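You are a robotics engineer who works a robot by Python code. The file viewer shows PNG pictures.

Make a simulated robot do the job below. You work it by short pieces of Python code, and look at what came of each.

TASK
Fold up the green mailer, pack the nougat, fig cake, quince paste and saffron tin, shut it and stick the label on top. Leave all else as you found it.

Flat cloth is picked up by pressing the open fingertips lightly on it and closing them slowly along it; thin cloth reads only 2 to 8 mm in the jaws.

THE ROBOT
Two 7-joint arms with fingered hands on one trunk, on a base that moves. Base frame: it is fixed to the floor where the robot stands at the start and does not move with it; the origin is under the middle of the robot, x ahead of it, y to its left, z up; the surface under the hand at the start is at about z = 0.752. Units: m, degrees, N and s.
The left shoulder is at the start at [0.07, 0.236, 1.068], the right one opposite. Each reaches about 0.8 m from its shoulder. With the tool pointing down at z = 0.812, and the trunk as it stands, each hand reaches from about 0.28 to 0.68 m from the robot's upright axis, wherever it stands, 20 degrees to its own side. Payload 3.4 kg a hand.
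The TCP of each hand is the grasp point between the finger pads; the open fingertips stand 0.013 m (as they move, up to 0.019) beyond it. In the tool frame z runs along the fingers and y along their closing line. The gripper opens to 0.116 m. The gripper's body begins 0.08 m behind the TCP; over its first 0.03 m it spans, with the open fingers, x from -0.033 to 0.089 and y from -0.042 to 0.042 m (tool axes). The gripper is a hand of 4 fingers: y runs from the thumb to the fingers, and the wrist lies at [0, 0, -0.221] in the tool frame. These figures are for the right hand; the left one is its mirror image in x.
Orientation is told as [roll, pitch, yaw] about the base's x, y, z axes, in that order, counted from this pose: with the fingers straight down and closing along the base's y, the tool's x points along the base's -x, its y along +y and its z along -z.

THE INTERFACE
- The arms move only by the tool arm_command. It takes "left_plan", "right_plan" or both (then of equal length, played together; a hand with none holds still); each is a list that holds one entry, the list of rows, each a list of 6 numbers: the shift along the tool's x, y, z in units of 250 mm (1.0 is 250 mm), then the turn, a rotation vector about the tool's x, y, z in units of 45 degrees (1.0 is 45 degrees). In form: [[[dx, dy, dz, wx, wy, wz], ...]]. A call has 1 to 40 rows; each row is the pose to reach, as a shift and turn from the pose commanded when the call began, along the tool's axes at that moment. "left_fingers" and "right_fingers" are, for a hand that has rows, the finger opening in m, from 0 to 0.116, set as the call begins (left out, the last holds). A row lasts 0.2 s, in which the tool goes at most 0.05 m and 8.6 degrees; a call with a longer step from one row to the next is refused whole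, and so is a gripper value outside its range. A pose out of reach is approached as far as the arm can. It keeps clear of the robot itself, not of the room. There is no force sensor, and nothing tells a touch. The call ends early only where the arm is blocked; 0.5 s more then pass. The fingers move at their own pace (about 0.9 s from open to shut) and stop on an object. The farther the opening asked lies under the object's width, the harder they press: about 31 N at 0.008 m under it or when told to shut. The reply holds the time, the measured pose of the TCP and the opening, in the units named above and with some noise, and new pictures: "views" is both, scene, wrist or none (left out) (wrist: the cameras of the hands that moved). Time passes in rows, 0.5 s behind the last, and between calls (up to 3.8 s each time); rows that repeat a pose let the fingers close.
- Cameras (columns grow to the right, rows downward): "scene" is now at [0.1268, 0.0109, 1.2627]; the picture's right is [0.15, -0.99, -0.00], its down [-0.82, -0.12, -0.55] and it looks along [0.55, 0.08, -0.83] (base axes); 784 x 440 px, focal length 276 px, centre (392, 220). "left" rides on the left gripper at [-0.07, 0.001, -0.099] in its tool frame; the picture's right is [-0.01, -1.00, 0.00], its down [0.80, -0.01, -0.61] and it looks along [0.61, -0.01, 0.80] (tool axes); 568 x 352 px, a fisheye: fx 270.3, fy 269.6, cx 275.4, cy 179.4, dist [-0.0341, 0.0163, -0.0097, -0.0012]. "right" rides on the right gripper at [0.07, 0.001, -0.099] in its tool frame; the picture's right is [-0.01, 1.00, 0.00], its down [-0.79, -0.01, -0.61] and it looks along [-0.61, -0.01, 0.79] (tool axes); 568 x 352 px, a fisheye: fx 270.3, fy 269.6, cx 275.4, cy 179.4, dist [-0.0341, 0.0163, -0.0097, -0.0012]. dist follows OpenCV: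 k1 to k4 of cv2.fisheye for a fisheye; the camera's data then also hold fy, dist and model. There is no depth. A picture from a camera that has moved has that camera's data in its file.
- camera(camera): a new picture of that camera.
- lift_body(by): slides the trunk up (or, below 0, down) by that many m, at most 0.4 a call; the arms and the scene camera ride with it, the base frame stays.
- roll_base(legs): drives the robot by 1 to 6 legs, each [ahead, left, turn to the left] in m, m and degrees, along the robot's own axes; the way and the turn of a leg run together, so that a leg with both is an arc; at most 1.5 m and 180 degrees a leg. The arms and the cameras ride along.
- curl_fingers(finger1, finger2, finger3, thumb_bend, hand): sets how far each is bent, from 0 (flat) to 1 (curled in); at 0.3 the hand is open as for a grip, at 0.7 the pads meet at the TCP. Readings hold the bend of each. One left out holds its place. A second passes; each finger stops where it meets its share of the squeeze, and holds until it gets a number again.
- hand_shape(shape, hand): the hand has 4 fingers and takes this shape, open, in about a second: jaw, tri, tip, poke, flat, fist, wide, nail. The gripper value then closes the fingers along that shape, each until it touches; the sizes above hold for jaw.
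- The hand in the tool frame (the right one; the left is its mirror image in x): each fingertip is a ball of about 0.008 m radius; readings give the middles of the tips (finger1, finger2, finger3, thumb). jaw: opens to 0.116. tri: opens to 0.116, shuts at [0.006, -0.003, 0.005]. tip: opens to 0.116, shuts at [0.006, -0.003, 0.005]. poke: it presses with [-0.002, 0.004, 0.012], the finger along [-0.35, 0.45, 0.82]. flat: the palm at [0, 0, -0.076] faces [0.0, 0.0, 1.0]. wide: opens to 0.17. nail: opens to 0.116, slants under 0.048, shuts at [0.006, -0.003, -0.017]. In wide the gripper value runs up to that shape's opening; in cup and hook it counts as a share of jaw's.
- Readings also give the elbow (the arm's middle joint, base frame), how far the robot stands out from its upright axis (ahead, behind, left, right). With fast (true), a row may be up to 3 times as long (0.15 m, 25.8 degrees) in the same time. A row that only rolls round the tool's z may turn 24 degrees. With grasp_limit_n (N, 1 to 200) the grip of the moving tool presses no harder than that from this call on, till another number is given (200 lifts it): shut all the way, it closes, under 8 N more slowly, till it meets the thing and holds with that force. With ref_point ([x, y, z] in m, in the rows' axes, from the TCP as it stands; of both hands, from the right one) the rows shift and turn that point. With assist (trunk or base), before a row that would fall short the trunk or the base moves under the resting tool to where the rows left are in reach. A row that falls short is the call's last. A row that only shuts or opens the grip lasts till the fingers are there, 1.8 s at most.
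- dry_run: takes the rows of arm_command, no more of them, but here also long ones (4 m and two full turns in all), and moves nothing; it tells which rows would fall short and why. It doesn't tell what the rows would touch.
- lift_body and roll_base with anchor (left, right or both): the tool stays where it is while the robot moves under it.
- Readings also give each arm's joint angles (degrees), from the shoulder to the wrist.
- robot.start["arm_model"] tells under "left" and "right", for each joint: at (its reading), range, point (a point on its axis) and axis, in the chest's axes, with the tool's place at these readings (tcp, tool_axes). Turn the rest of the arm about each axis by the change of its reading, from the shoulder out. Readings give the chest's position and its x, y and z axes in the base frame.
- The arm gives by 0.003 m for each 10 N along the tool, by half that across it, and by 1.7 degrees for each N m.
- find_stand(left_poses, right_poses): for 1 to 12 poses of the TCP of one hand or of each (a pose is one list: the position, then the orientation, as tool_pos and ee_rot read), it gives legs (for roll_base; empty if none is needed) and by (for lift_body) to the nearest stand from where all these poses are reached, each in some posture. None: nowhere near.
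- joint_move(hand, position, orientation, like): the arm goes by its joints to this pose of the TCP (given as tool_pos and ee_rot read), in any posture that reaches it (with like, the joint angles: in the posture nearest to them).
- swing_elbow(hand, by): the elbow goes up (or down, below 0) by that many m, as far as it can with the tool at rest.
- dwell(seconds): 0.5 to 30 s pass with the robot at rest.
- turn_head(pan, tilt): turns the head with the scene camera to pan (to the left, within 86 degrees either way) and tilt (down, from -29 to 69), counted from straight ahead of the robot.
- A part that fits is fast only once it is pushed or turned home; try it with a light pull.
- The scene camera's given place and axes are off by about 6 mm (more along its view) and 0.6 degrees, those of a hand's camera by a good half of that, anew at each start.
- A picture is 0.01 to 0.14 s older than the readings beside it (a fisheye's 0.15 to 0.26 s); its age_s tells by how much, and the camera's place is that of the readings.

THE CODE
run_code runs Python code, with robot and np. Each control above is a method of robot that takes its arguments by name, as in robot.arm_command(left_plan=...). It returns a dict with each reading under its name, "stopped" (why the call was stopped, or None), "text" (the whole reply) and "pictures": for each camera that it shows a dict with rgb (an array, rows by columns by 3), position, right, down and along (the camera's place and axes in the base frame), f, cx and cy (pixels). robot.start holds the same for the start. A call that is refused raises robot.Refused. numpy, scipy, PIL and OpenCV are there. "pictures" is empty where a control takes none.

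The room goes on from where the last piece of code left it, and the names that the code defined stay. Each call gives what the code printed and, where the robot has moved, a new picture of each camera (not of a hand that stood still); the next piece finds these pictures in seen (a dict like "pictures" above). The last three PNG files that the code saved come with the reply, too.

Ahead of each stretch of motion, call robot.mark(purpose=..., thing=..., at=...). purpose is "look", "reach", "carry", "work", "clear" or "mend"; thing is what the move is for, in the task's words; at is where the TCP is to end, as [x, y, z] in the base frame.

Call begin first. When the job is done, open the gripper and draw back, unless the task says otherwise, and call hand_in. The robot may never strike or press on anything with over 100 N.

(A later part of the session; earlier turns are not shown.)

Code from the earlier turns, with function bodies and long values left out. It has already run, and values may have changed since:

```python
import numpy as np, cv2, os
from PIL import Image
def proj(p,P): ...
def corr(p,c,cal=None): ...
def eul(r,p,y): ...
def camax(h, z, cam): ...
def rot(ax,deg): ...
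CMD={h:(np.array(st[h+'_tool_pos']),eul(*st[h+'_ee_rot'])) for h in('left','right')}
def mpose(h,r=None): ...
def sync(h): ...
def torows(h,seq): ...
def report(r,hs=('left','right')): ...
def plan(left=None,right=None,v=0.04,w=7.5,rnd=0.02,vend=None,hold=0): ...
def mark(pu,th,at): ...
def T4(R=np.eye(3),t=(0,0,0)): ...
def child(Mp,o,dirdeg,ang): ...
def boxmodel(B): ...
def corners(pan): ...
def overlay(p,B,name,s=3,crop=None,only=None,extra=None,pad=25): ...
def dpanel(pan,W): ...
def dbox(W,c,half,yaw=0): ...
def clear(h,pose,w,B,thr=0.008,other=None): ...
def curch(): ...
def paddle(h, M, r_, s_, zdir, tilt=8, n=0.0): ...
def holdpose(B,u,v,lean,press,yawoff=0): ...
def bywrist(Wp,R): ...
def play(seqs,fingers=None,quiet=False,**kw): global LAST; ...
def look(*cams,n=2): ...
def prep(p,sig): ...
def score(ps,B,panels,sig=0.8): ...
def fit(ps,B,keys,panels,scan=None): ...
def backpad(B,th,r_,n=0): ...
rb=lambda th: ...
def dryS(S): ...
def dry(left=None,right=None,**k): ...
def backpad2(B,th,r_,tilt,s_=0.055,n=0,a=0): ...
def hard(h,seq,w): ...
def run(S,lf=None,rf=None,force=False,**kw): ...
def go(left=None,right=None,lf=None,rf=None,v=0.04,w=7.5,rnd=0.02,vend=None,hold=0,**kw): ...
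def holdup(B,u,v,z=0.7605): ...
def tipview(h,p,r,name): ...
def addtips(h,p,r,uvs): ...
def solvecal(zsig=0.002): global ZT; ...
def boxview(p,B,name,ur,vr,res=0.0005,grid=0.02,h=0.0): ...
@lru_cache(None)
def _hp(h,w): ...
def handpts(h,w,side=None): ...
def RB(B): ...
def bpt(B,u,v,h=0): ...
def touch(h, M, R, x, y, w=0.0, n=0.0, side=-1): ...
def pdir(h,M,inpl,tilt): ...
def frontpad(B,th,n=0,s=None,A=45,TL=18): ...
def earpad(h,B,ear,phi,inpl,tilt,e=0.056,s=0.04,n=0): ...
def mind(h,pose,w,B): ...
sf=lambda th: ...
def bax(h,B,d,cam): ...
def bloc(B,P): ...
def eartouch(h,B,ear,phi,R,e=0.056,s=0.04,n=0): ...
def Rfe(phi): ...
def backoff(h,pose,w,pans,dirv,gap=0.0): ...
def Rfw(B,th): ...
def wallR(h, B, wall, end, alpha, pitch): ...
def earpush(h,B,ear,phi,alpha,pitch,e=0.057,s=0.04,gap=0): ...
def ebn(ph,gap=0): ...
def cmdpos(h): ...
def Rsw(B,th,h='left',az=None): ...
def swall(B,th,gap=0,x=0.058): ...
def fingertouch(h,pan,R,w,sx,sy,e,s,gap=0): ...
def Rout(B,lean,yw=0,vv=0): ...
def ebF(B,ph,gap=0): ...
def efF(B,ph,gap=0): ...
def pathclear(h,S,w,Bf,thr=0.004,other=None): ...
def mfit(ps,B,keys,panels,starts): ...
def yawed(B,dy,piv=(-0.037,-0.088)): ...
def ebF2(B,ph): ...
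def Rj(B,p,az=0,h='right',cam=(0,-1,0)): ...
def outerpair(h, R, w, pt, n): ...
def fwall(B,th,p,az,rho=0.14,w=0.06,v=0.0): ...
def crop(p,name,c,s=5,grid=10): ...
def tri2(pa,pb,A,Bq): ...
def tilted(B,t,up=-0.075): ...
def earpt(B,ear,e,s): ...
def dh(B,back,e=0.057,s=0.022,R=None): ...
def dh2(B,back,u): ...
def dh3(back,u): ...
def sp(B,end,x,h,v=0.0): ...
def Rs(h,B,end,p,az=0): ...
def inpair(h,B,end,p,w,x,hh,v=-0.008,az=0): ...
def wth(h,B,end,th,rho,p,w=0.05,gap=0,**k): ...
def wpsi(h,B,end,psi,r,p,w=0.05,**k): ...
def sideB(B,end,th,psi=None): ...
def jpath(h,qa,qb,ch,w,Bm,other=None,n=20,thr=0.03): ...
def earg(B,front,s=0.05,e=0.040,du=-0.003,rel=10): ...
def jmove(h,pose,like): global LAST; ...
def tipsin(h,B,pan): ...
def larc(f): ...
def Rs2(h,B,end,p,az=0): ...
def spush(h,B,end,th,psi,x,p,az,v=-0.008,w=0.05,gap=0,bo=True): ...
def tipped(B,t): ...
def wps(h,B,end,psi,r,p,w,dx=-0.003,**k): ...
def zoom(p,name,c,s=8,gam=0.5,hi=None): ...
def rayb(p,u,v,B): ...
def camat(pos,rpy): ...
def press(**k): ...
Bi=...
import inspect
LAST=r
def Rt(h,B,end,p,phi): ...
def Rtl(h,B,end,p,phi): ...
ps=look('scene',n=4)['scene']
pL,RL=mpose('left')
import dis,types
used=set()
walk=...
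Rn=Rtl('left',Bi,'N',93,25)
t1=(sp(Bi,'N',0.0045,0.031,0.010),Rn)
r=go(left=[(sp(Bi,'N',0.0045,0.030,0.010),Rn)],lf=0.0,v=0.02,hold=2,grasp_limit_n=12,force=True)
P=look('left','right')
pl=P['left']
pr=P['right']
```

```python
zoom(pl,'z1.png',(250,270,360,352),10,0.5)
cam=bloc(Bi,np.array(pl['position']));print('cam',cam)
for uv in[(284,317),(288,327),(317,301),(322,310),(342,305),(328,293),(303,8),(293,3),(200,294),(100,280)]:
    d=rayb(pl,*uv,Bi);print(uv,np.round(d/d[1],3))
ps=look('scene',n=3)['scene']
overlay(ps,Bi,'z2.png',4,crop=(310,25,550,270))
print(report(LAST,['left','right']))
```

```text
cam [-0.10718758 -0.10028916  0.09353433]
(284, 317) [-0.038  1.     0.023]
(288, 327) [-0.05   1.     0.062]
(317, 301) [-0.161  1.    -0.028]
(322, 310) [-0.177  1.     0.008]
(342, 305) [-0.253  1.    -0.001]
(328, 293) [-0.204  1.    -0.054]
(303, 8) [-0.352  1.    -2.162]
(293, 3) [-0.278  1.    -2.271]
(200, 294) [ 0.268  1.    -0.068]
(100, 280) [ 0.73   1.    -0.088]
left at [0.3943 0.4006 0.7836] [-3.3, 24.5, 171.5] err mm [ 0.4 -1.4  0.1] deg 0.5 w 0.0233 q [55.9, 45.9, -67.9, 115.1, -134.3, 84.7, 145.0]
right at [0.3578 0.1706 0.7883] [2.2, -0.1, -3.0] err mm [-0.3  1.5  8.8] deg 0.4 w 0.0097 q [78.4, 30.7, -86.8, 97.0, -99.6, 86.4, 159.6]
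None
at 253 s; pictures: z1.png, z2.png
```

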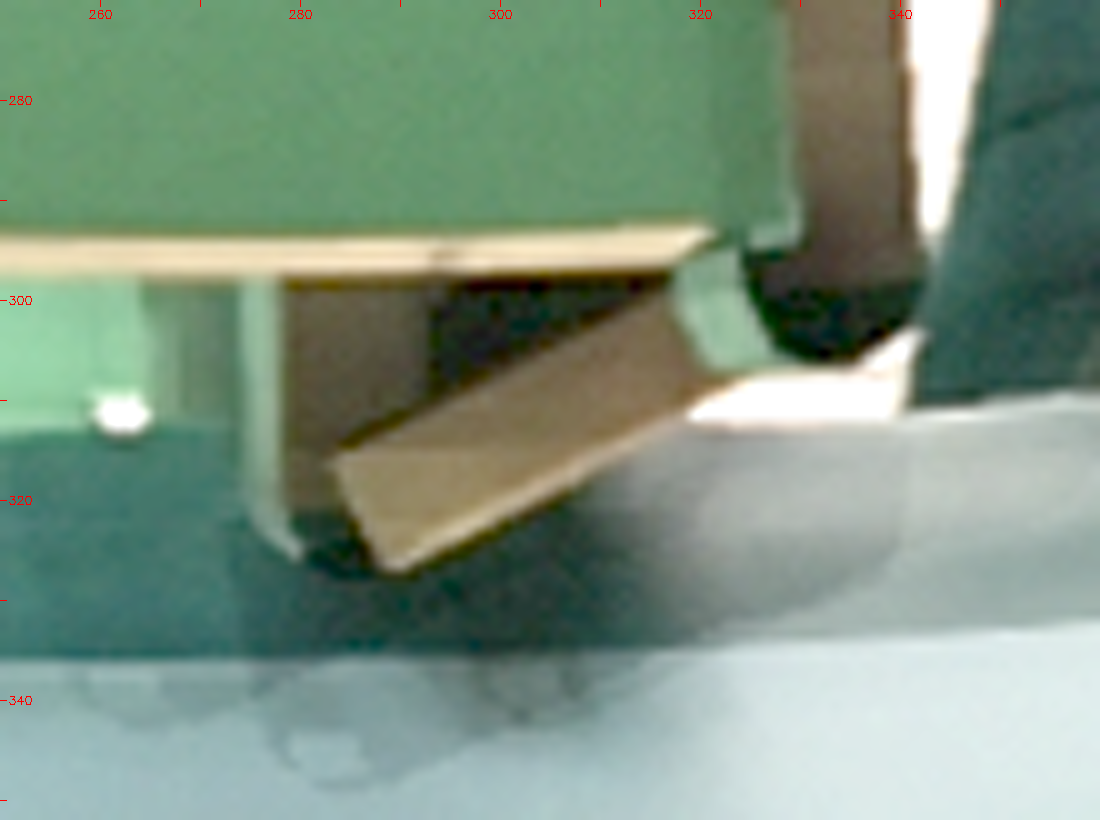

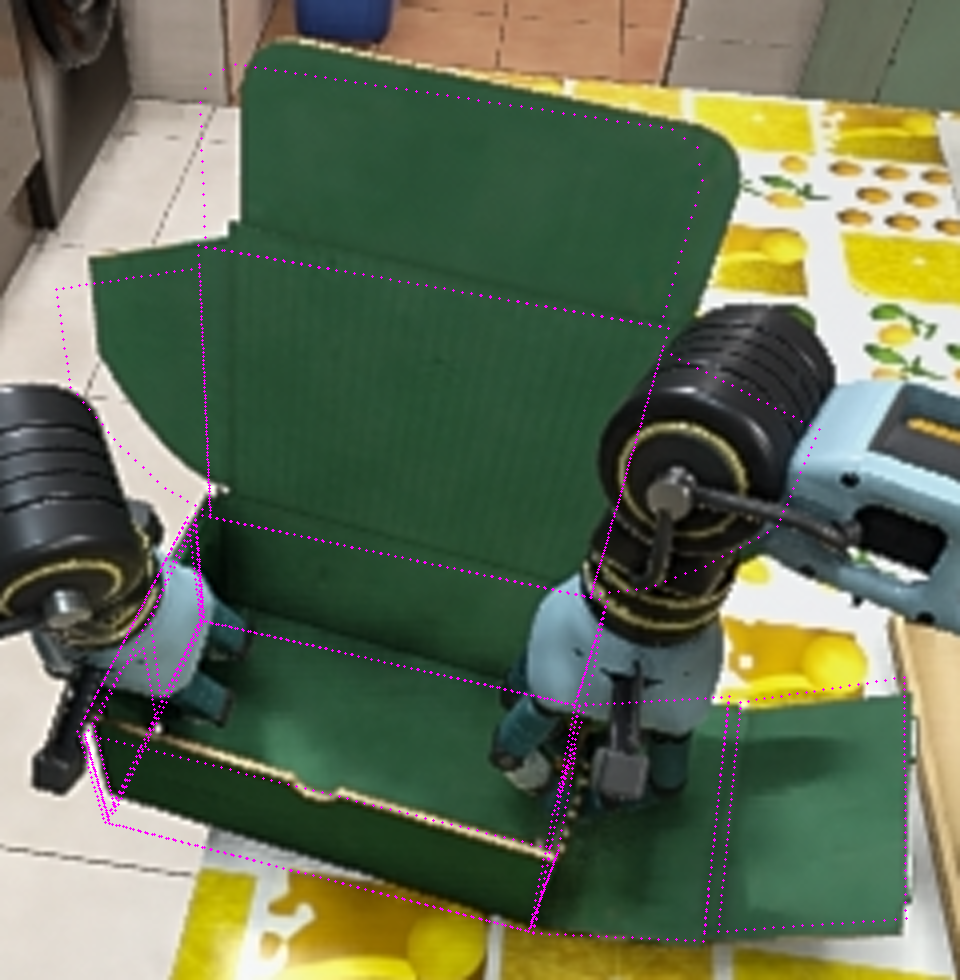

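```python
r=press(left=[(sp(Bi,'N',0.005,0.009,0.010),Rn)],v=0.006,hold=1,force=True)
print(LAST['left_bend'],LAST['left_fingertips'])
P=look('left','right')
pl=P['left'];pr=P['right']
zoom(pl,'z1.png',(250,270,360,352),10,0.5)
zoom(pr,'z2.png',(490,80,568,230),7,0.6)
```

```text
left at [0.3947 0.4017 0.7745] [-3.1, 25.0, 171.7] err mm [ 0.8  0.2 12. ] deg 0.2 w 0.0192 q [54.5, 45.8, -68.4, 114.3, -136.0, 82.9, 145.1]
[0.7, 0.69, 0.7, 0.65] [[-0.019, 0.01, 0.0014], [0.0193, 0.0109, 0.0014], [0.0183, -0.0105, 0.0015], [-0.0187, -0.0106, 0.0009]]
at 254 s; pictures: scene, left, z1.png, z2.png
```

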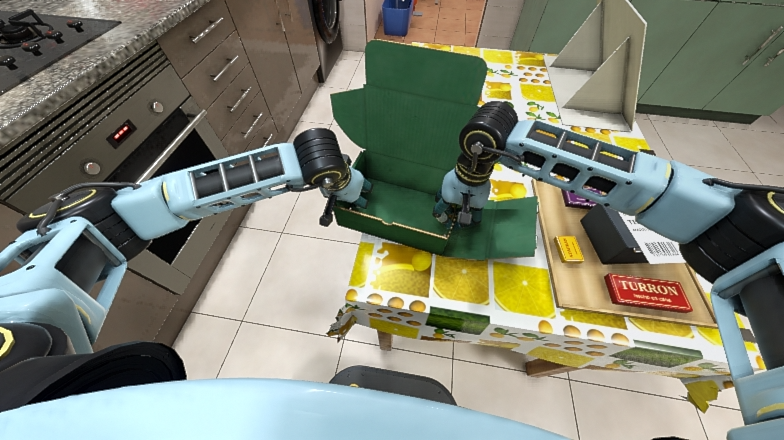

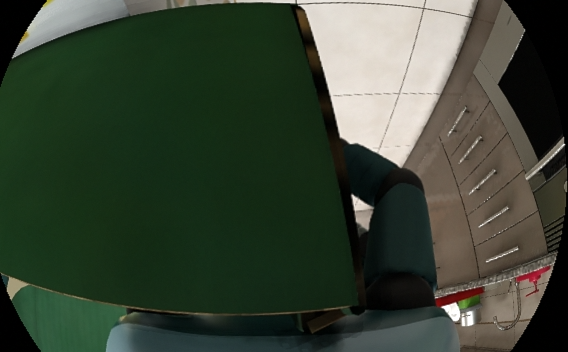

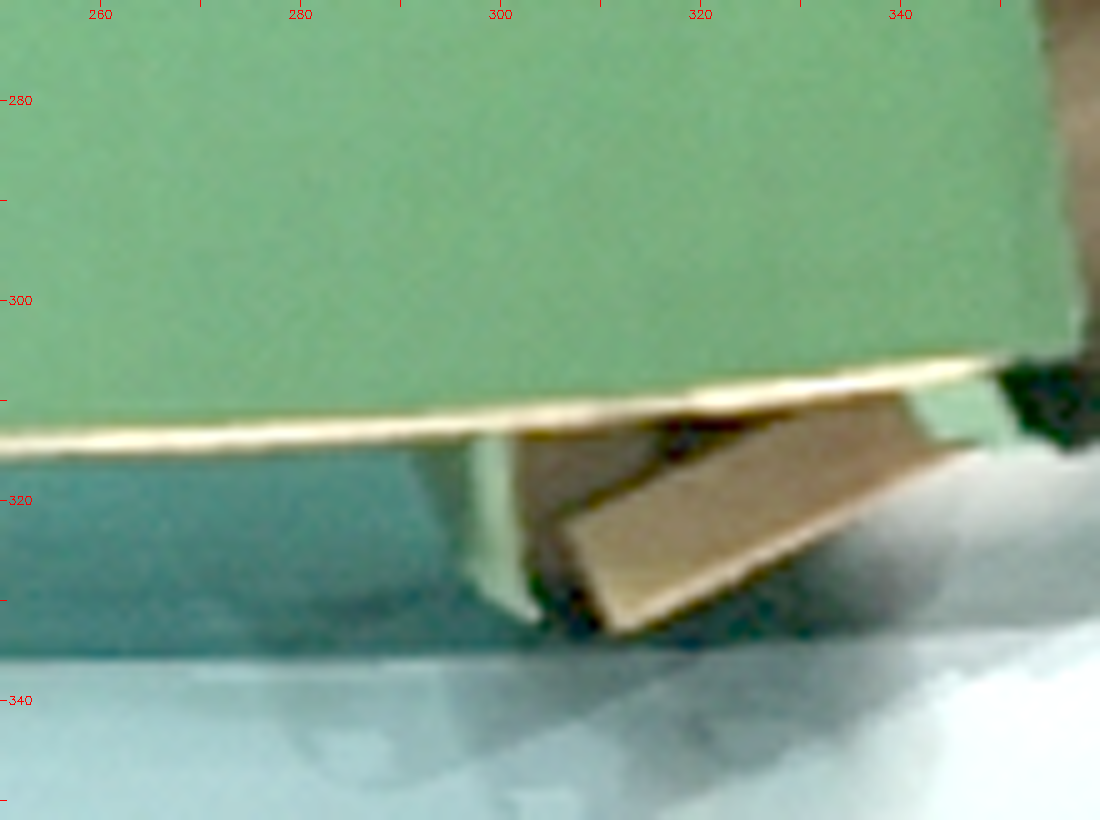

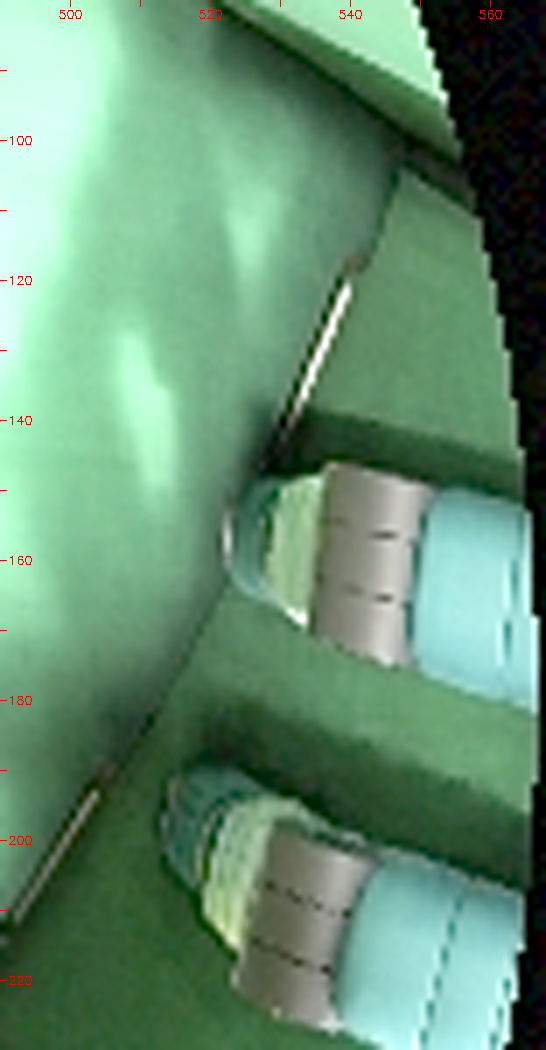

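```python
r=robot.arm_command(left_plan=[[[0]*6]*3],left_fingers=0.0,grasp_limit_n=5);LAST=r
report(r,['left','right'])
print(LAST['left_bend'],LAST['left_fingertips'])
P=look('left','right')
pl=P['left'];pr=P['right']
zoom(pl,'z1.png',(250,270,380,352),9,0.5)
zoom(pr,'z2.png',(490,80,568,230),7,0.6)
```

```text
left at [0.3939 0.3997 0.7724] [-2.9, 24.8, 171.8] err mm [ 0.  -1.8  9.9] deg 0.4 w 0.0202 q [54.5, 45.7, -68.3, 114.0, -135.7, 82.8, 145.1]
right at [0.3575 0.1702 0.7883] [2.1, -0.1, -3.0] err mm [-0.6  1.1  8.8] deg 0.3 w 0.0097 q [78.4, 30.4, -86.8, 96.5, -99.6, 86.5, 159.3]
[0.7, 0.68, 0.68, 0.64] [[-0.0195, 0.0102, 0.0003], [0.0197, 0.0122, 0.0015], [0.019, -0.012, 0.0028], [-0.0192, -0.0138, 0.0015]]
at 256 s; pictures: scene, z1.png, z2.png
```

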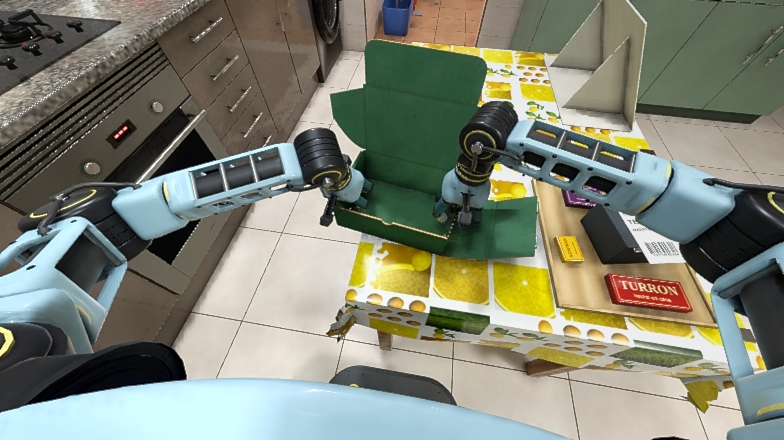

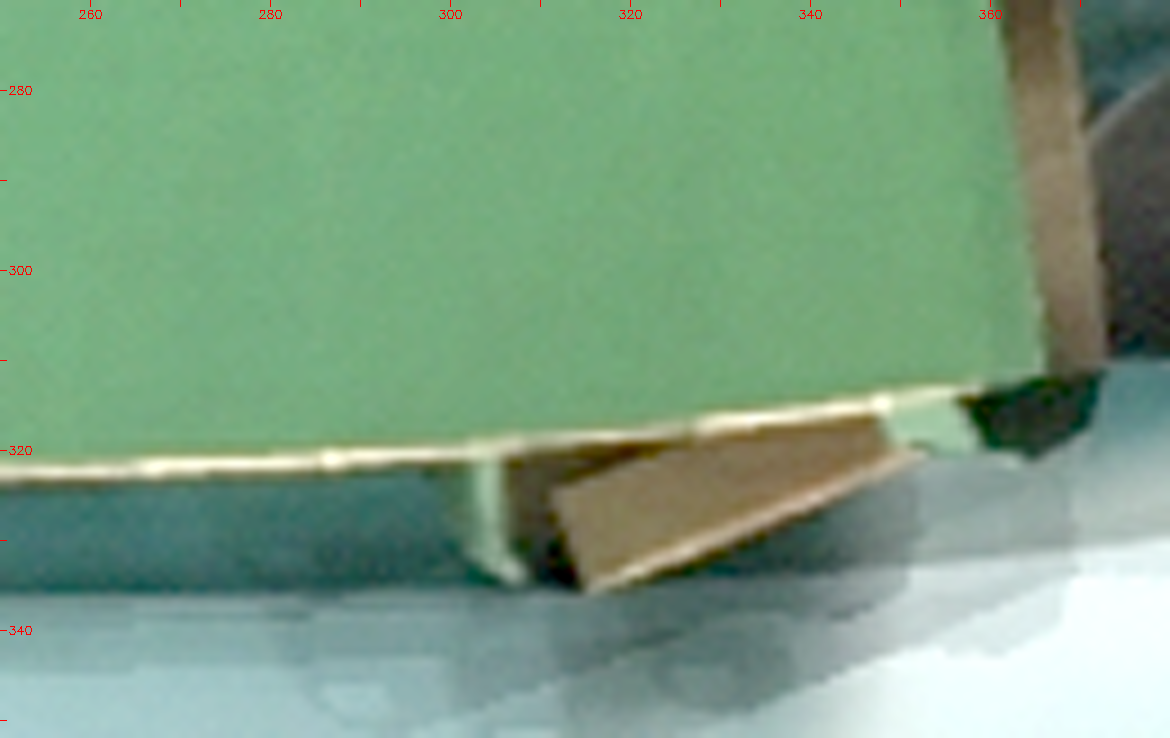

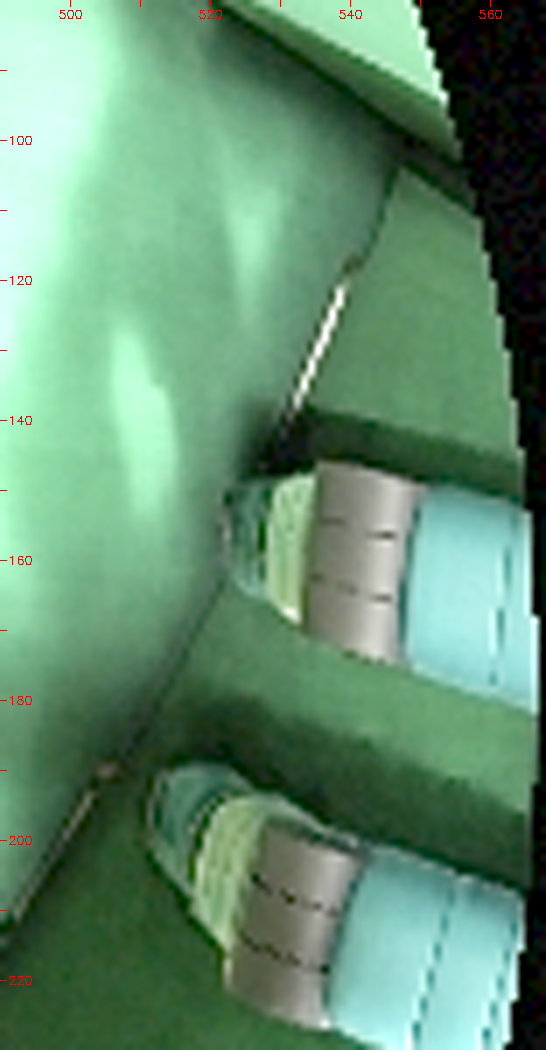

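```python
def btilt(pl,a,b):
    da=rayb(pl,*a,Bi);db=rayb(pl,*b,Bi);da/=da[1];db/=db[1];return np.degrees(np.arctan2(da[2]-db[2],da[0]-db[0])),np.linalg.norm(da-db)
print(btilt(pl,(315,336),(352,320.5)))
r=press(left=[(sp(Bi,'N',0.005,0.001,0.010),Rn)],v=0.004,hold=1,force=True)
print(LAST['left_bend'],LAST['left_fingertips'])
P=look('left','right')
pl=P['left'];pr=P['right']
zoom(pl,'z1.png',(250,270,380,352),9,0.5)
zoom(pr,'z2.png',(490,80,568,230),7,0.6)
```

```text
(np.float64(16.5406715799231), np.float64(0.1477294922159784))
left at [0.3957 0.3987 0.7707] [-2.6, 25.1, 172.1] err mm [ 1.8 -2.8 16.2] deg 0.7 w 0.0203 q [54.1, 45.7, -68.3, 113.8, -136.2, 82.1, 145.3]
[0.72, 0.68, 0.67, 0.64] [[-0.0185, 0.0073, -0.0023], [0.0197, 0.0122, 0.0015], [0.0198, -0.0126, 0.0033], [-0.0188, -0.0142, 0.003]]
at 257 s; pictures: scene, z1.png, z2.png
```

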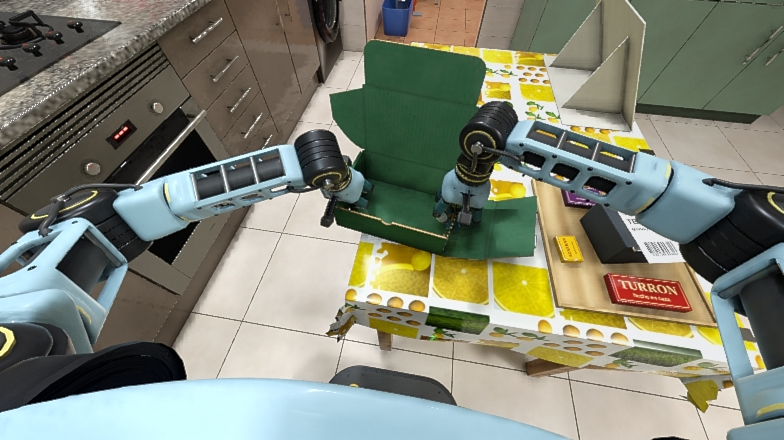

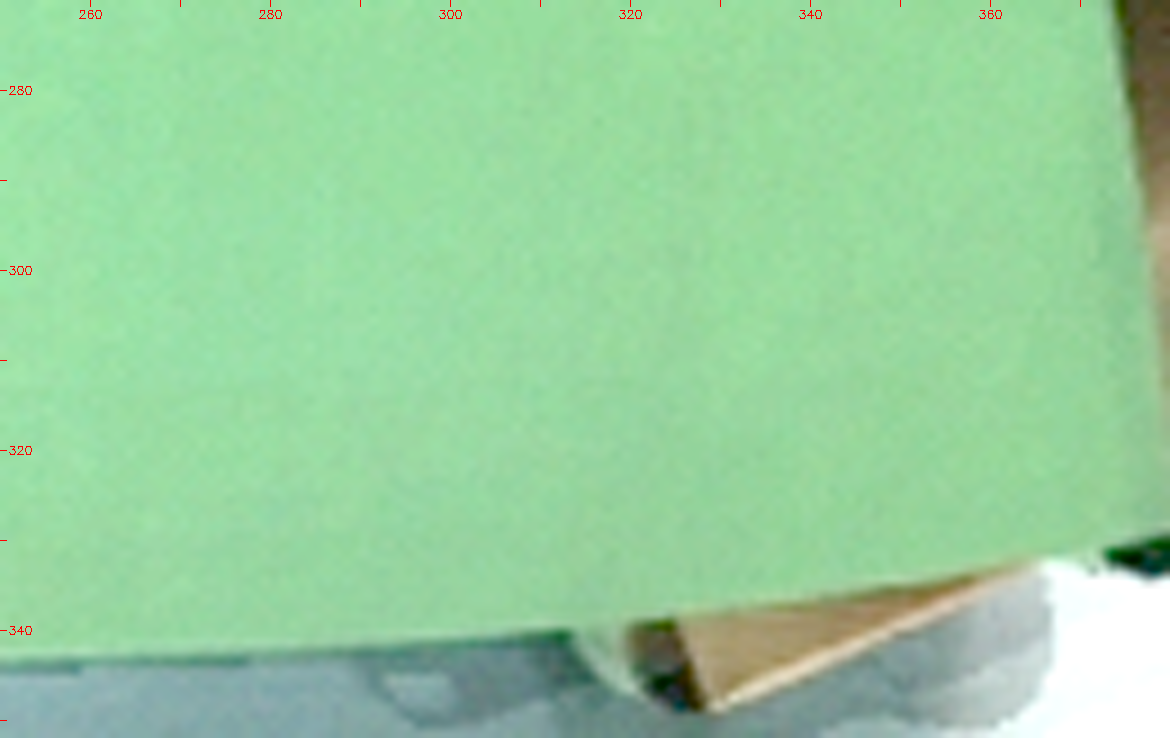

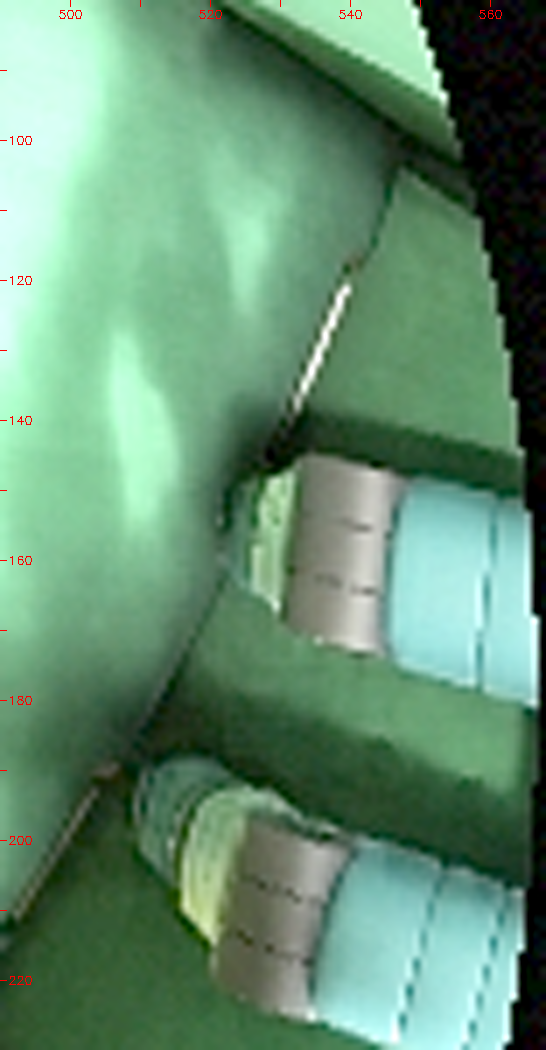

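```python
print(btilt(pl,(329,349),(362,333.5)))
pLc=sp(Bi,'N',0.005,0.0225,0.010); pRc=CMD['right'][0].copy(); pRc[2]=0.7885; Rr=CMD['right'][1]
dy=np.array([0,-0.061,0])
mark('carry','green mailer: slide it wholly onto the table',pLc+dy)
r=go(left=[(pLc,Rn)],right=[(pRc,Rr)],v=0.012,force=True)
r=go(left=[(pLc+dy,Rn)],right=[(pRc+dy,Rr)],v=0.02,force=True)
print(LAST['left_bend'],LAST['left_fingertips'])
P=look(n=3)
B1=dict(Bi,y=Bi['y']-0.061,x=Bi['x']+0.004,yaw=-98.5)
overlay(P['scene'],B1,'z1.png',4,crop=(310,25,590,280))
zoom(P['left'],'z2.png',(250,270,380,352),9,0.5)
```

```text
(np.float64(18.18761136464199), np.float64(0.13538052850537946))
left at [0.3935 0.4016 0.7766] [-3.3, 24.8, 171.6] err mm [-0.4  0.1  0.6] deg 0.2 w 0.0132 q [54.5, 46.3, -67.8, 115.6, -135.7, 83.9, 145.4]
right at [0.3585 0.1706 0.7885] [1.9, 0.1, -2.9] err mm [0.4 1.5 0. ] deg 0.2 w 0.0096 q [78.6, 30.6, -86.7, 97.4, -99.5, 86.9, 159.9]
left at [0.3935 0.3407 0.7769] [-3.4, 24.8, 171.6] err mm [-0.4  0.2  0.9] deg 0.2 w 0.0134 q [57.5, 34.9, -71.5, 111.0, -138.6, 88.4, 150.7]
right at [0.359  0.1096 0.7896] [1.9, 0.1, -2.9] err mm [0.9 1.5 1.1] deg 0.2 w 0.0096 q [78.1, 41.7, -85.8, 102.7, -98.7, 86.4, 154.0]
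[0.69, 0.68, 0.69, 0.66] [[-0.0195, 0.0109, 0.0031], [0.0191, 0.0122, 0.0031], [0.0194, -0.0111, 0.0031], [-0.0196, -0.0109, 0.0033]]
at 260 s; pictures: scene, right, left, z1.png, z2.png
```

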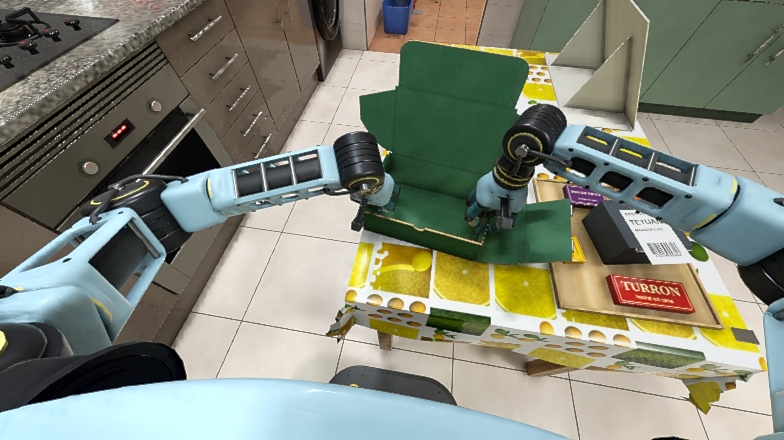

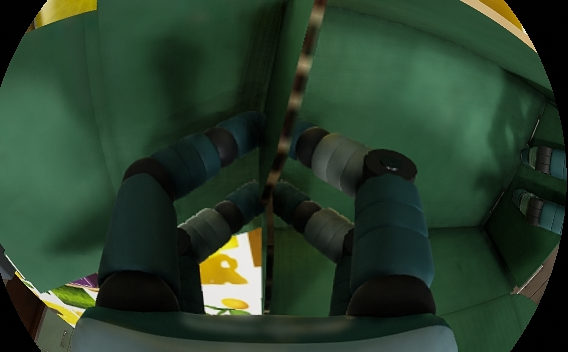

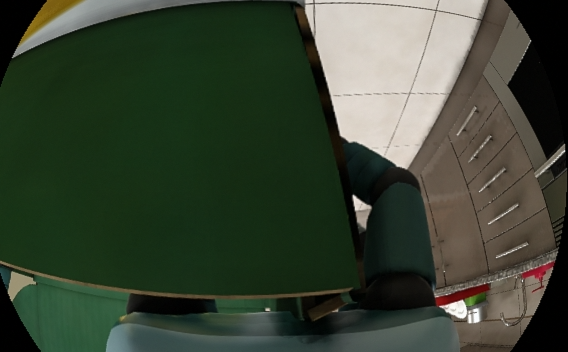

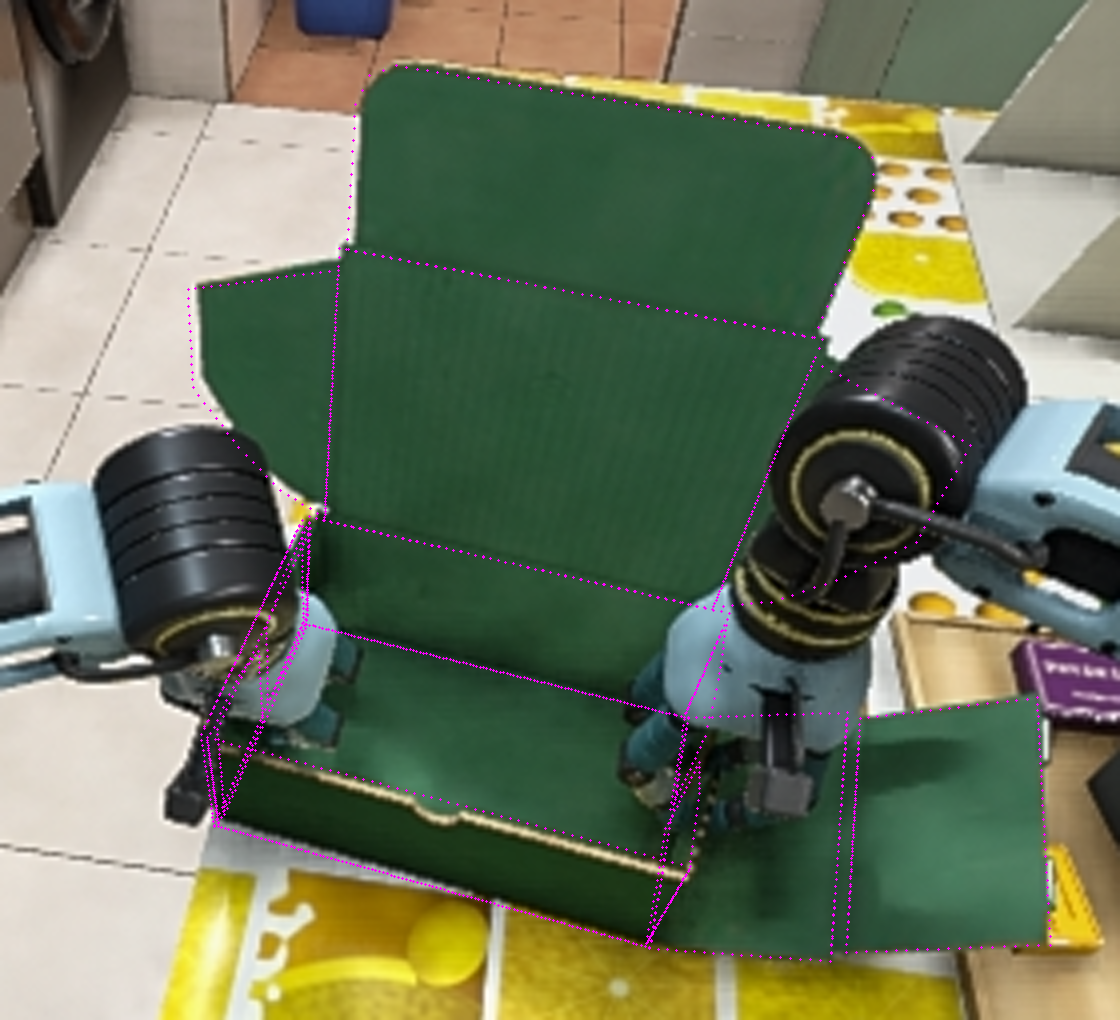

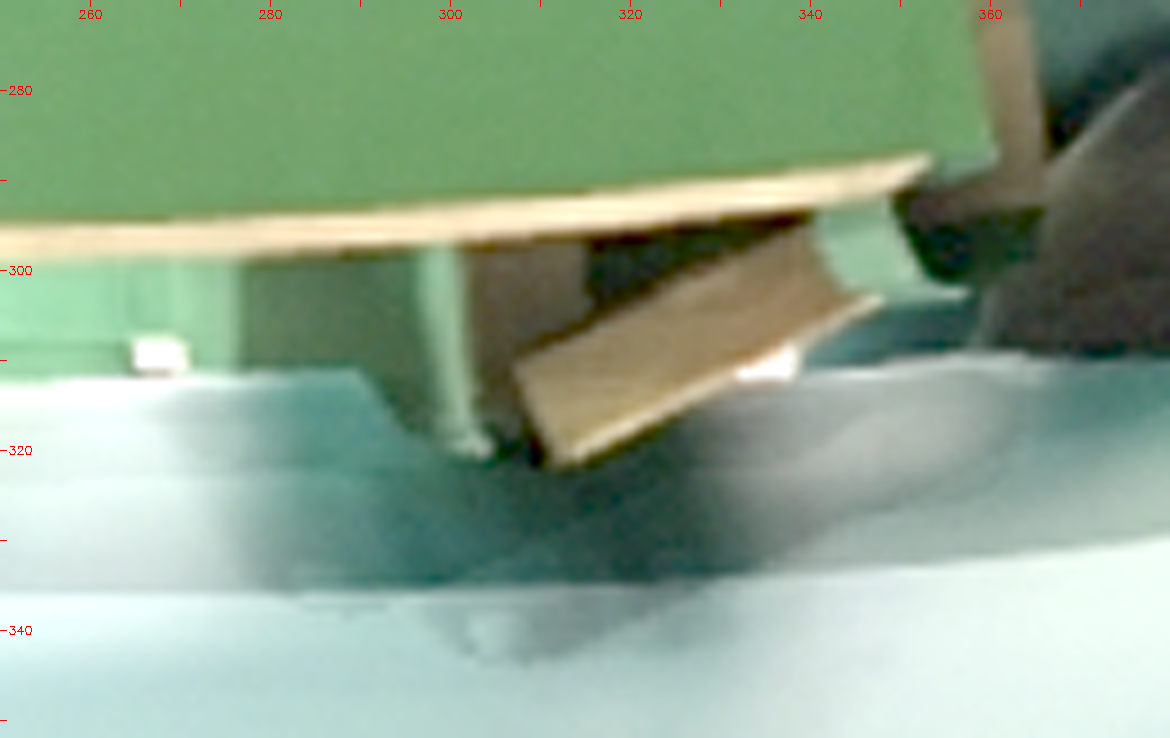

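```python
B1=mfit([P['scene']],dict(B1,front=86),['x','y','yaw','back','lid','front','oF'],['base','front','back','lid','tuck','dN','oF','iF'],[{},{'yaw':-98},{'front':84}])
overlay(P['scene'],B1,'z1.png',4,crop=(310,25,590,280))
pl=P['left'];cam=bloc(B1,np.array(pl['position']));print('cam',cam,'tcp',bloc(B1,mpose('left')[0]),bloc(B1,mpose('right')[0]))
da=rayb(pl,312,322,B1);db=rayb(pl,348,303,B1);da/=da[1];db/=db[1];s=0.0058/np.linalg.norm(da-db);print(s,cam+s*da,cam+s*db)
Lp=('left',mpose('left'),0.008)
def Rpr(h,B,end,p,az,roll):
    # tool points outward/down at the wall, camera on top
    sg=-1 if end=='N' else 1;p=np.radians(p);a=np.radians(az)
    d=np.array([sg*np.cos(p)*np.cos(a),np.cos(p)*np.sin(a),-np.sin(p)])
    R=bax(h,B,d,[sg*np.sin(p),0,np.cos(p)])
    return rot(R[:,2],roll)@R
for p_ in(50,60,70):
  for v_ in(0.025,0.035,0.045):
    for az in(0,15):
      R_=Rpr('right',B1,'N',p_,az,0)
      tipc=np.array([-0.019,0,0.005]);tgt=sp(B1,'N',0.0065,0.0955,v_)
      print(p_,v_,az,clear('right',(tgt-R_@tipc,R_),0,B1,0.02,Lp))
```

```text
601.3 {'x': 0.3759, 'y': 0.2298, 'yaw': -99.2, 'back': 85.7, 'lid': -2.2, 'front': 84.7, 'oF': 26.5}
cam [-0.10325353 -0.11021735  0.0831987 ] tcp [-0.11225787 -0.00032758  0.0234    ] [0.1213852  0.00256716 0.0361    ]
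0.03785884515519177 [-0.11002874 -0.07235851  0.08539576] [-0.11541564 -0.07235851  0.08324605]
50 0.025 0 ['ebN:tip 8', 'lid:prox 18', 'oN:tip 5', 'rN:tip 1', 'iN:tip 2', 'hand:prox -6']
50 0.025 15 ['ebN:tip 9', 'oN:tip 4', 'rN:tip 0', 'iN:tip 1', 'hand:prox -14']
50 0.035 0 ['ebN:tip 7', 'lid:prox 8', 'dN:prox 10', 'tuck:wrist 12', 'oN:tip 5', 'rN:tip 1', 'iN:tip 2', 'hand:prox 1']
50 0.035 15 ['ebN:tip 8', 'lid:prox 15', 'dN:prox 17', 'oN:tip 4', 'rN:tip 0', 'iN:tip 1', 'hand:prox -7']
50 0.045 0 ['ebN:tip 7', 'lid:prox -2', 'dN:prox 0', 'tuck:wrist 2', 'oN:tip 5', 'rN:tip 1', 'iN:tip 2', 'hand:prox 10']
50 0.045 15 ['ebN:tip 6', 'lid:prox 5', 'dN:prox 8', 'oN:tip 4', 'rN:tip 0', 'iN:tip 1', 'hand:prox 2']
60 0.025 0 ['ebN:tip 8', 'lid:prox 18', 'oN:tip 5', 'rN:tip 1', 'iN:tip 2', 'hand:prox -10']
60 0.025 15 ['ebN:tip 9', 'oN:tip 4', 'rN:tip 0', 'iN:tip 2', 'hand:prox -14']
60 0.035 0 ['ebN:tip 7', 'lid:prox 8', 'dN:prox 10', 'tuck:wrist 14', 'oN:tip 5', 'rN:tip 1', 'iN:tip 2', 'hand:prox -1']
60 0.035 15 ['ebN:tip 7', 'lid:prox 14', 'dN:prox 16', 'oN:tip 4', 'rN:tip 0', 'iN:tip 2', 'hand:prox -6']
60 0.045 0 ['ebN:tip 7', 'lid:prox -2', 'dN:prox 0', 'tuck:wrist 4', 'oN:tip 5', 'rN:tip 1', 'iN:tip 2', 'hand:prox 8']
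60 0.045 15 ['ebN:tip 6', 'lid:prox 4', 'dN:prox 6', 'oN:tip 4', 'rN:tip 0', 'iN:tip 2', 'hand:prox 3']
70 0.025 0 ['ebN:tip 8', 'lid:prox 18', 'dN:prox 19', 'oN:tip 5', 'rN:tip 1', 'iN:tip 2', 'hand:prox -7']
70 0.025 15 ['ebN:tip 9', 'oN:tip 4', 'rN:tip 1', 'iN:tip 2', 'hand:prox -10']
70 0.035 0 ['ebN:tip 7', 'lid:prox 8', 'dN:prox 10', 'tuck:wrist 16', 'oN:tip 5', 'rN:tip 1', 'iN:tip 2', 'hand:prox 0']
70 0.035 15 ['ebN:tip 7', 'lid:prox 12', 'dN:prox 14', 'oN:tip 4', 'rN:tip 1', 'iN:tip 2', 'hand:prox -1']
70 0.045 0 ['ebN:tip 7', 'lid:prox -2', 'dN:prox -0', 'tuck:wrist 6', 'oN:tip 5', 'rN:tip 1', 'iN:tip 2', 'hand:prox 9']
70 0.045 15 ['ebN:tip 6', 'lid:prox 2', 'dN:prox 4', 'oN:tip 4', 'rN:tip 1', 'iN:tip 2', 'hand:prox 6']
at 260 s; pictures: z1.png
```

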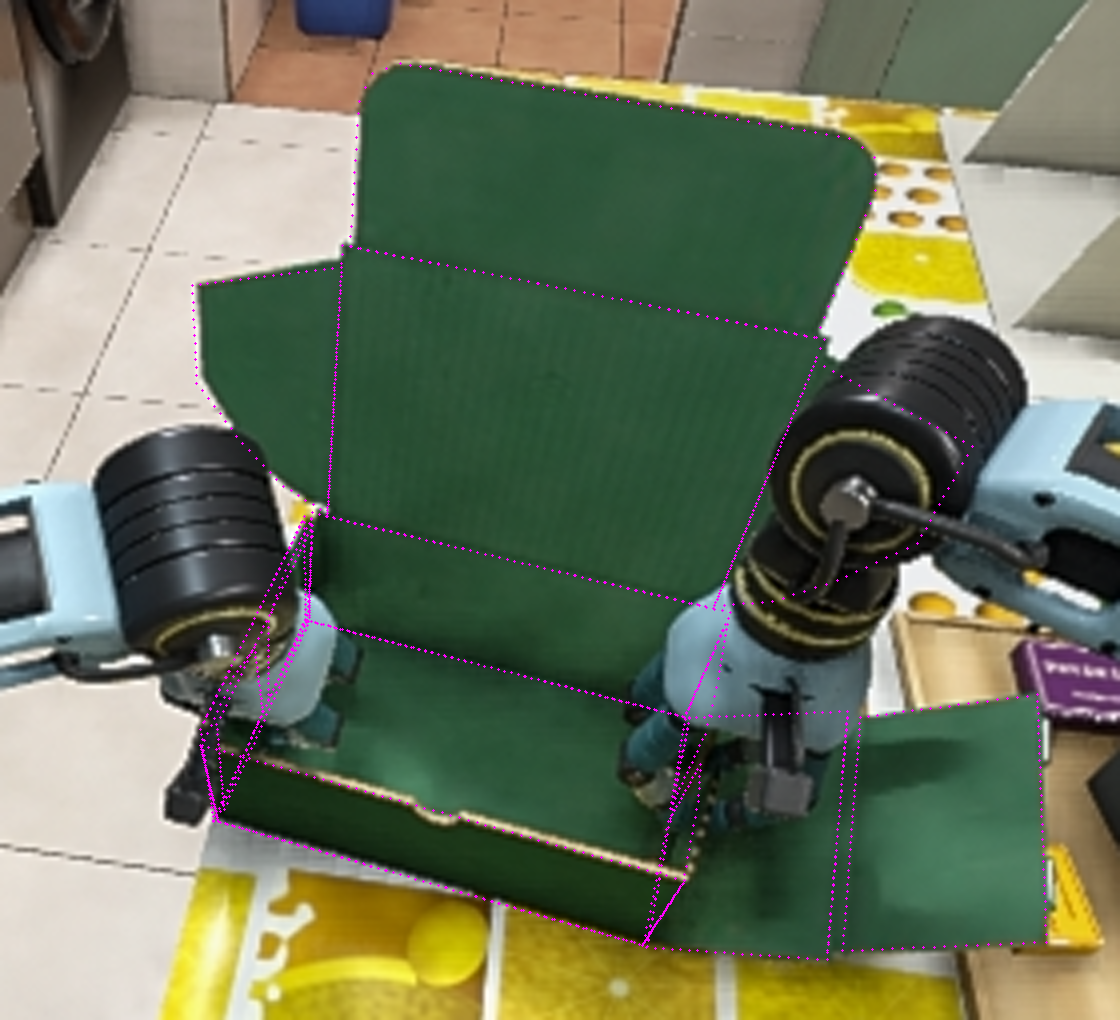

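```python
def mind(h,pose,w,B,other,pans):
    pts,rad,nm=handpts(h,w);W=pose[0]+pts@pose[1].T;o={}
    BM=boxmodel(B)
    for k in pans:o[k]=(dpanel(BM[k],W)-rad).min()
    p2,r2,_=handpts(other[0],other[2]);W2=other[1][0]+p2@other[1][1].T
    o['hand']=((np.linalg.norm(W[:,None]-W2[None],axis=-1)-r2[None]).min(1)-rad).min()
    return o
def presspose(h,B,end,p,az,roll,v,x=0.0065,hh=0.0955):
    R=Rpr(h,B,end,p,az,roll)
    T=np.array([[sx*0.019,sy*0.008,0.003] for sx in(1,-1) for sy in(1,-1)])@R.T
    o=np.argsort(T[:,2]);low=T[o[0]] if T[o[1],2]-T[o[0],2]>0.001 else (T[o[0]]+T[o[1]])/2
    return (sp(B,end,x,hh,v)-low,R)
B1u=dict(B1,back=89,front=89,rN=80,iN=100)
res=[]
for p_ in(45,55,65,75):
 for az in(-15,0,15,30):
  for roll in(-90,-70,-50,-30,0,30,50,70,90):
   for v_ in(0.03,0.04,0.05,0.06):
    ps_=presspose('right',B1u,'N',p_,az,roll,v_)
    o=mind('right',ps_,0,B1u,Lp,['lid','dN','tuck','back'])
    res.append((min(o.values()),p_,az,roll,v_,{k:round(x*1e3) for k,x in o.items()}))
res.sort(key=lambda a:-a[0])
for a in res[:14]:print(round(a[0]*1e3,1),a[1:])
print([ (round(a[0]*1e3,1),a[1:5]) for a in res if a[3]==0][:5])
print(np.round(RB(B1).T@Rpr('right',B1,'N',55,0,90),2),np.round(RB(B1).T@mpose('right')[1],2))
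```

```text
1.4 (75, 30, 0, 0.03, {'lid': 3, 'dN': 3, 'tuck': 24, 'back': 27, 'hand': 1})
0.5 (75, 15, 0, 0.03, {'lid': 1, 'dN': 1, 'tuck': 10, 'back': 26, 'hand': 2})
0.2 (55, 30, 0, 0.04, {'lid': 0, 'dN': 1, 'tuck': 32, 'back': 20, 'hand': 1})
-0.2 (45, 0, -90, 0.03, {'lid': 5, 'dN': 21, 'tuck': 0, 'back': 23, 'hand': 3})
-1.2 (65, 15, 0, 0.03, {'lid': 2, 'dN': 3, 'tuck': 19, 'back': 26, 'hand': -1})
-1.6 (75, 0, 0, 0.03, {'lid': 6, 'dN': 6, 'tuck': 3, 'back': 31, 'hand': -2})
-1.9 (45, 30, 0, 0.04, {'lid': 3, 'dN': 4, 'tuck': 42, 'back': 20, 'hand': -2})
-1.9 (75, 30, -50, 0.05, {'lid': 11, 'dN': -2, 'tuck': 18, 'back': 16, 'hand': -1})
-2.2 (55, 0, 30, 0.03, {'lid': -1, 'dN': -2, 'tuck': -1, 'back': 32, 'hand': -1})
-3.2 (65, 30, 0, 0.04, {'lid': -3, 'dN': -3, 'tuck': 22, 'back': 19, 'hand': 3})
-3.3 (45, 30, 50, 0.04, {'lid': -2, 'dN': 3, 'tuck': 1, 'back': 29, 'hand': -3})
-3.6 (65, 30, 0, 0.03, {'lid': 7, 'dN': 7, 'tuck': 32, 'back': 28, 'hand': -4})
-3.8 (45, 0, 0, 0.03, {'lid': 5, 'dN': 7, 'tuck': 0, 'back': 27, 'hand': -4})
-3.9 (45, 15, 30, 0.04, {'lid': -4, 'dN': 1, 'tuck': 5, 'back': 28, 'hand': 1})
[(np.float64(1.4), (75, 30, 0, 0.03)), (np.float64(0.5), (75, 15, 0, 0.03)), (np.float64(0.2), (55, 30, 0, 0.04)), (np.float64(-1.2), (65, 15, 0, 0.03)), (np.float64(-1.6), (75, 0, 0, 0.03))]
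[[-0.    0.82 -0.57]
 [ 1.    0.   -0.  ]
 [ 0.   -0.57 -0.82]] [[ 0.11 -0.99 -0.03]
 [-0.99 -0.11 -0.01]
 [ 0.    0.03 -1.  ]]
at 260 s; pictures: none, as the robot has not moved
```

```python
for phi,vv,hh in[(15,-0.028,0.03),(12,-0.031,0.026),(20,-0.022,0.032),(25,-0.018,0.036)]:
    Lq=(sp(B1,'N',0.0055,hh,vv),Rtl('left',B1,'N',90,phi))
    print(phi,vv,hh,clear('left',Lq,0.008,B1u,0.012))
    res=[]
    for p_ in(60,70,78):
     for az in(0,15,30):
      for roll in(-20,0,20):
       for v_ in(0.015,0.02,0.025,0.03,0.035):
        ps_=presspose('right',B1u,'N',p_,az,roll,v_)
        o=mind('right',ps_,0,B1u,('left',Lq,0.008),['lid','dN','tuck','back'])
        res.append((min(o.values()),p_,az,roll,v_,{k:round(x*1e3) for k,x in o.items()}))
    res.sort(key=lambda a:-a[0])
    for a in res[:3]:print('   ',round(a[0]*1e3,1),a[1:])
```

```text
15 -0.028 0.03 ['front:prox 5', 'efN:tip -1', 'ebN:tip 6', 'oN:tip -4', 'rN:palm 12', 'iN:tip 1']
    2.1 (60, 15, 0, 0.03, {'lid': 3, 'dN': 4, 'tuck': 23, 'back': 26, 'hand': 2})
    2.1 (78, 30, 0, 0.03, {'lid': 2, 'dN': 2, 'tuck': 19, 'back': 27, 'hand': 3})
    2.0 (70, 0, 20, 0.03, {'lid': 8, 'dN': 3, 'tuck': 4, 'back': 36, 'hand': 2})
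12 -0.031 0.026 ['table:tip 10', 'base:tip 9', 'front:prox 4', 'efN:tip -1', 'ebN:tip 9', 'oN:tip -4', 'rN:palm 10', 'iN:tip 1']
    2.1 (78, 30, 0, 0.03, {'lid': 2, 'dN': 2, 'tuck': 19, 'back': 27, 'hand': 3})
    1.9 (70, 0, 20, 0.03, {'lid': 8, 'dN': 3, 'tuck': 4, 'back': 36, 'hand': 2})
    1.8 (78, 15, 0, 0.035, {'lid': 3, 'dN': 3, 'tuck': 11, 'back': 28, 'hand': 2})
20 -0.022 0.032 ['front:prox 6', 'efN:tip -1', 'ebN:tip 2', 'oN:tip -4', 'rN:palm 10', 'iN:tip 1']
    3.5 (60, 30, 0, 0.035, {'lid': 3, 'dN': 4, 'tuck': 32, 'back': 24, 'hand': 4})
    3.0 (60, 0, 20, 0.03, {'lid': 6, 'dN': 3, 'tuck': 3, 'back': 34, 'hand': 3})
    3.0 (78, 15, 0, 0.035, {'lid': 3, 'dN': 3, 'tuck': 11, 'back': 28, 'hand': 4})
25 -0.018 0.036 ['front:prox 5', 'efN:tip -1', 'ebN:tip -0', 'oN:tip -4', 'rN:palm 9', 'iN:tip 1']
    5.3 (78, 30, 0, 0.025, {'lid': 7, 'dN': 7, 'tuck': 24, 'back': 31, 'hand': 5})
    5.0 (70, 30, 0, 0.03, {'lid': 5, 'dN': 5, 'tuck': 28, 'back': 27, 'hand': 6})
    3.9 (60, 30, 20, 0.03, {'lid': 7, 'dN': 6, 'tuck': 35, 'back': 34, 'hand': 4})
at 260 s; pictures: none, as the robot has not moved
```

```python
for pL_,phi,vv,hh in[(72,25,0.0,0.027),(66,25,0.0,0.033),(70,25,-0.012,0.033),(62,22,-0.012,0.04)]:
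    Lq=(sp(B1,'N',0.0045,hh,vv),Rtl('left',B1,'N',pL_,phi))
    print(pL_,phi,vv,hh,clear('left',Lq,0.008,B1u,0.012))
    pts,rad,nm=handpts('left',0.008);W=Lq[0]+pts@Lq[1].T;m=np.array([n=='prox' for n in nm]);BM=boxmodel(B1u)
    print('   prox-wall',[round((dpanel(BM[k],W[m])-rad[m]).min()*1e3) for k in('iN','rN')])
    res=[]
    for p_ in(55,62,70):
     for az in(0,15,30):
      for roll in(-20,0,20):
       for v_ in(0.005,0.015,0.02,0.025,0.03):
        ps_=presspose('right',B1u,'N',p_,az,roll,v_)
        o=mind('right',ps_,0,B1u,('left',Lq,0.008),['lid','dN','tuck','back'])
        res.append((min(o.values()),p_,az,roll,v_,{k:round(x*1e3) for k,x in o.items()}))
    res.sort(key=lambda a:-a[0])
    for a in res[:4]:print('   ',round(a[0]*1e3,1),a[1:])
```

```text
72 25 0.0 0.027 ['table:tip 5', 'base:tip 4', 'front:cam 8', 'efN:tip -5', 'ebN:tip 0', 'oN:tip -7', 'rN:prox -2', 'iN:prox -3']
   prox-wall [-3, -2]
    2.5 (55, 15, 0, 0.03, {'lid': 4, 'dN': 5, 'tuck': 26, 'back': 27, 'hand': 2})
    1.5 (55, 0, 0, 0.03, {'lid': 6, 'dN': 7, 'tuck': 2, 'back': 29, 'hand': 2})
    1.4 (62, 15, 0, 0.03, {'lid': 3, 'dN': 4, 'tuck': 21, 'back': 26, 'hand': 1})
    0.8 (62, 0, 0, 0.03, {'lid': 6, 'dN': 7, 'tuck': 2, 'back': 30, 'hand': 1})
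66 25 0.0 0.033 ['table:tip 10', 'base:tip 8', 'efN:tip -6', 'ebN:tip 0', 'oN:tip -9', 'rN:prox -3', 'iN:prox -3']
   prox-wall [-3, -3]
    1.4 (62, 15, 0, 0.03, {'lid': 3, 'dN': 4, 'tuck': 21, 'back': 26, 'hand': 1})
    1.4 (70, 15, 0, 0.03, {'lid': 1, 'dN': 2, 'tuck': 15, 'back': 26, 'hand': 3})
    0.7 (55, 15, 0, 0.03, {'lid': 4, 'dN': 5, 'tuck': 26, 'back': 27, 'hand': 1})
    0.4 (70, 30, 0, 0.03, {'lid': 5, 'dN': 5, 'tuck': 28, 'back': 27, 'hand': 0})
70 25 -0.012 0.033 ['table:tip 10', 'base:tip 9', 'efN:tip -5', 'ebN:tip 0', 'oN:tip -8', 'rN:prox -1', 'iN:tip -2']
   prox-wall [-1, -1]
    6.4 (70, 15, 0, 0.025, {'lid': 6, 'dN': 7, 'tuck': 20, 'back': 30, 'hand': 6})
    5.1 (62, 15, 0, 0.025, {'lid': 8, 'dN': 9, 'tuck': 26, 'back': 31, 'hand': 5})
    5.0 (70, 30, 0, 0.03, {'lid': 5, 'dN': 5, 'tuck': 28, 'back': 27, 'hand': 6})
    4.6 (62, 0, 0, 0.025, {'lid': 11, 'dN': 12, 'tuck': 7, 'back': 34, 'hand': 5})
62 22 -0.012 0.04 ['efN:tip -7', 'ebN:tip -0', 'oN:tip -9', 'rN:prox -1', 'iN:tip -3']
   prox-wall [-1, -1]
    3.7 (55, 15, 0, 0.03, {'lid': 4, 'dN': 5, 'tuck': 26, 'back': 27, 'hand': 4})
    2.6 (62, 15, 0, 0.03, {'lid': 3, 'dN': 4, 'tuck': 21, 'back': 26, 'hand': 4})
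    2.3 (70, 30, 0, 0.03, {'lid': 5, 'dN': 5, 'tuck': 28, 'back': 27, 'hand': 2})
    1.9 (62, 0, 0, 0.03, {'lid': 6, 'dN': 7, 'tuck': 2, 'back': 30, 'hand': 2})
at 260 s; pictures: none, as the robot has not moved
```

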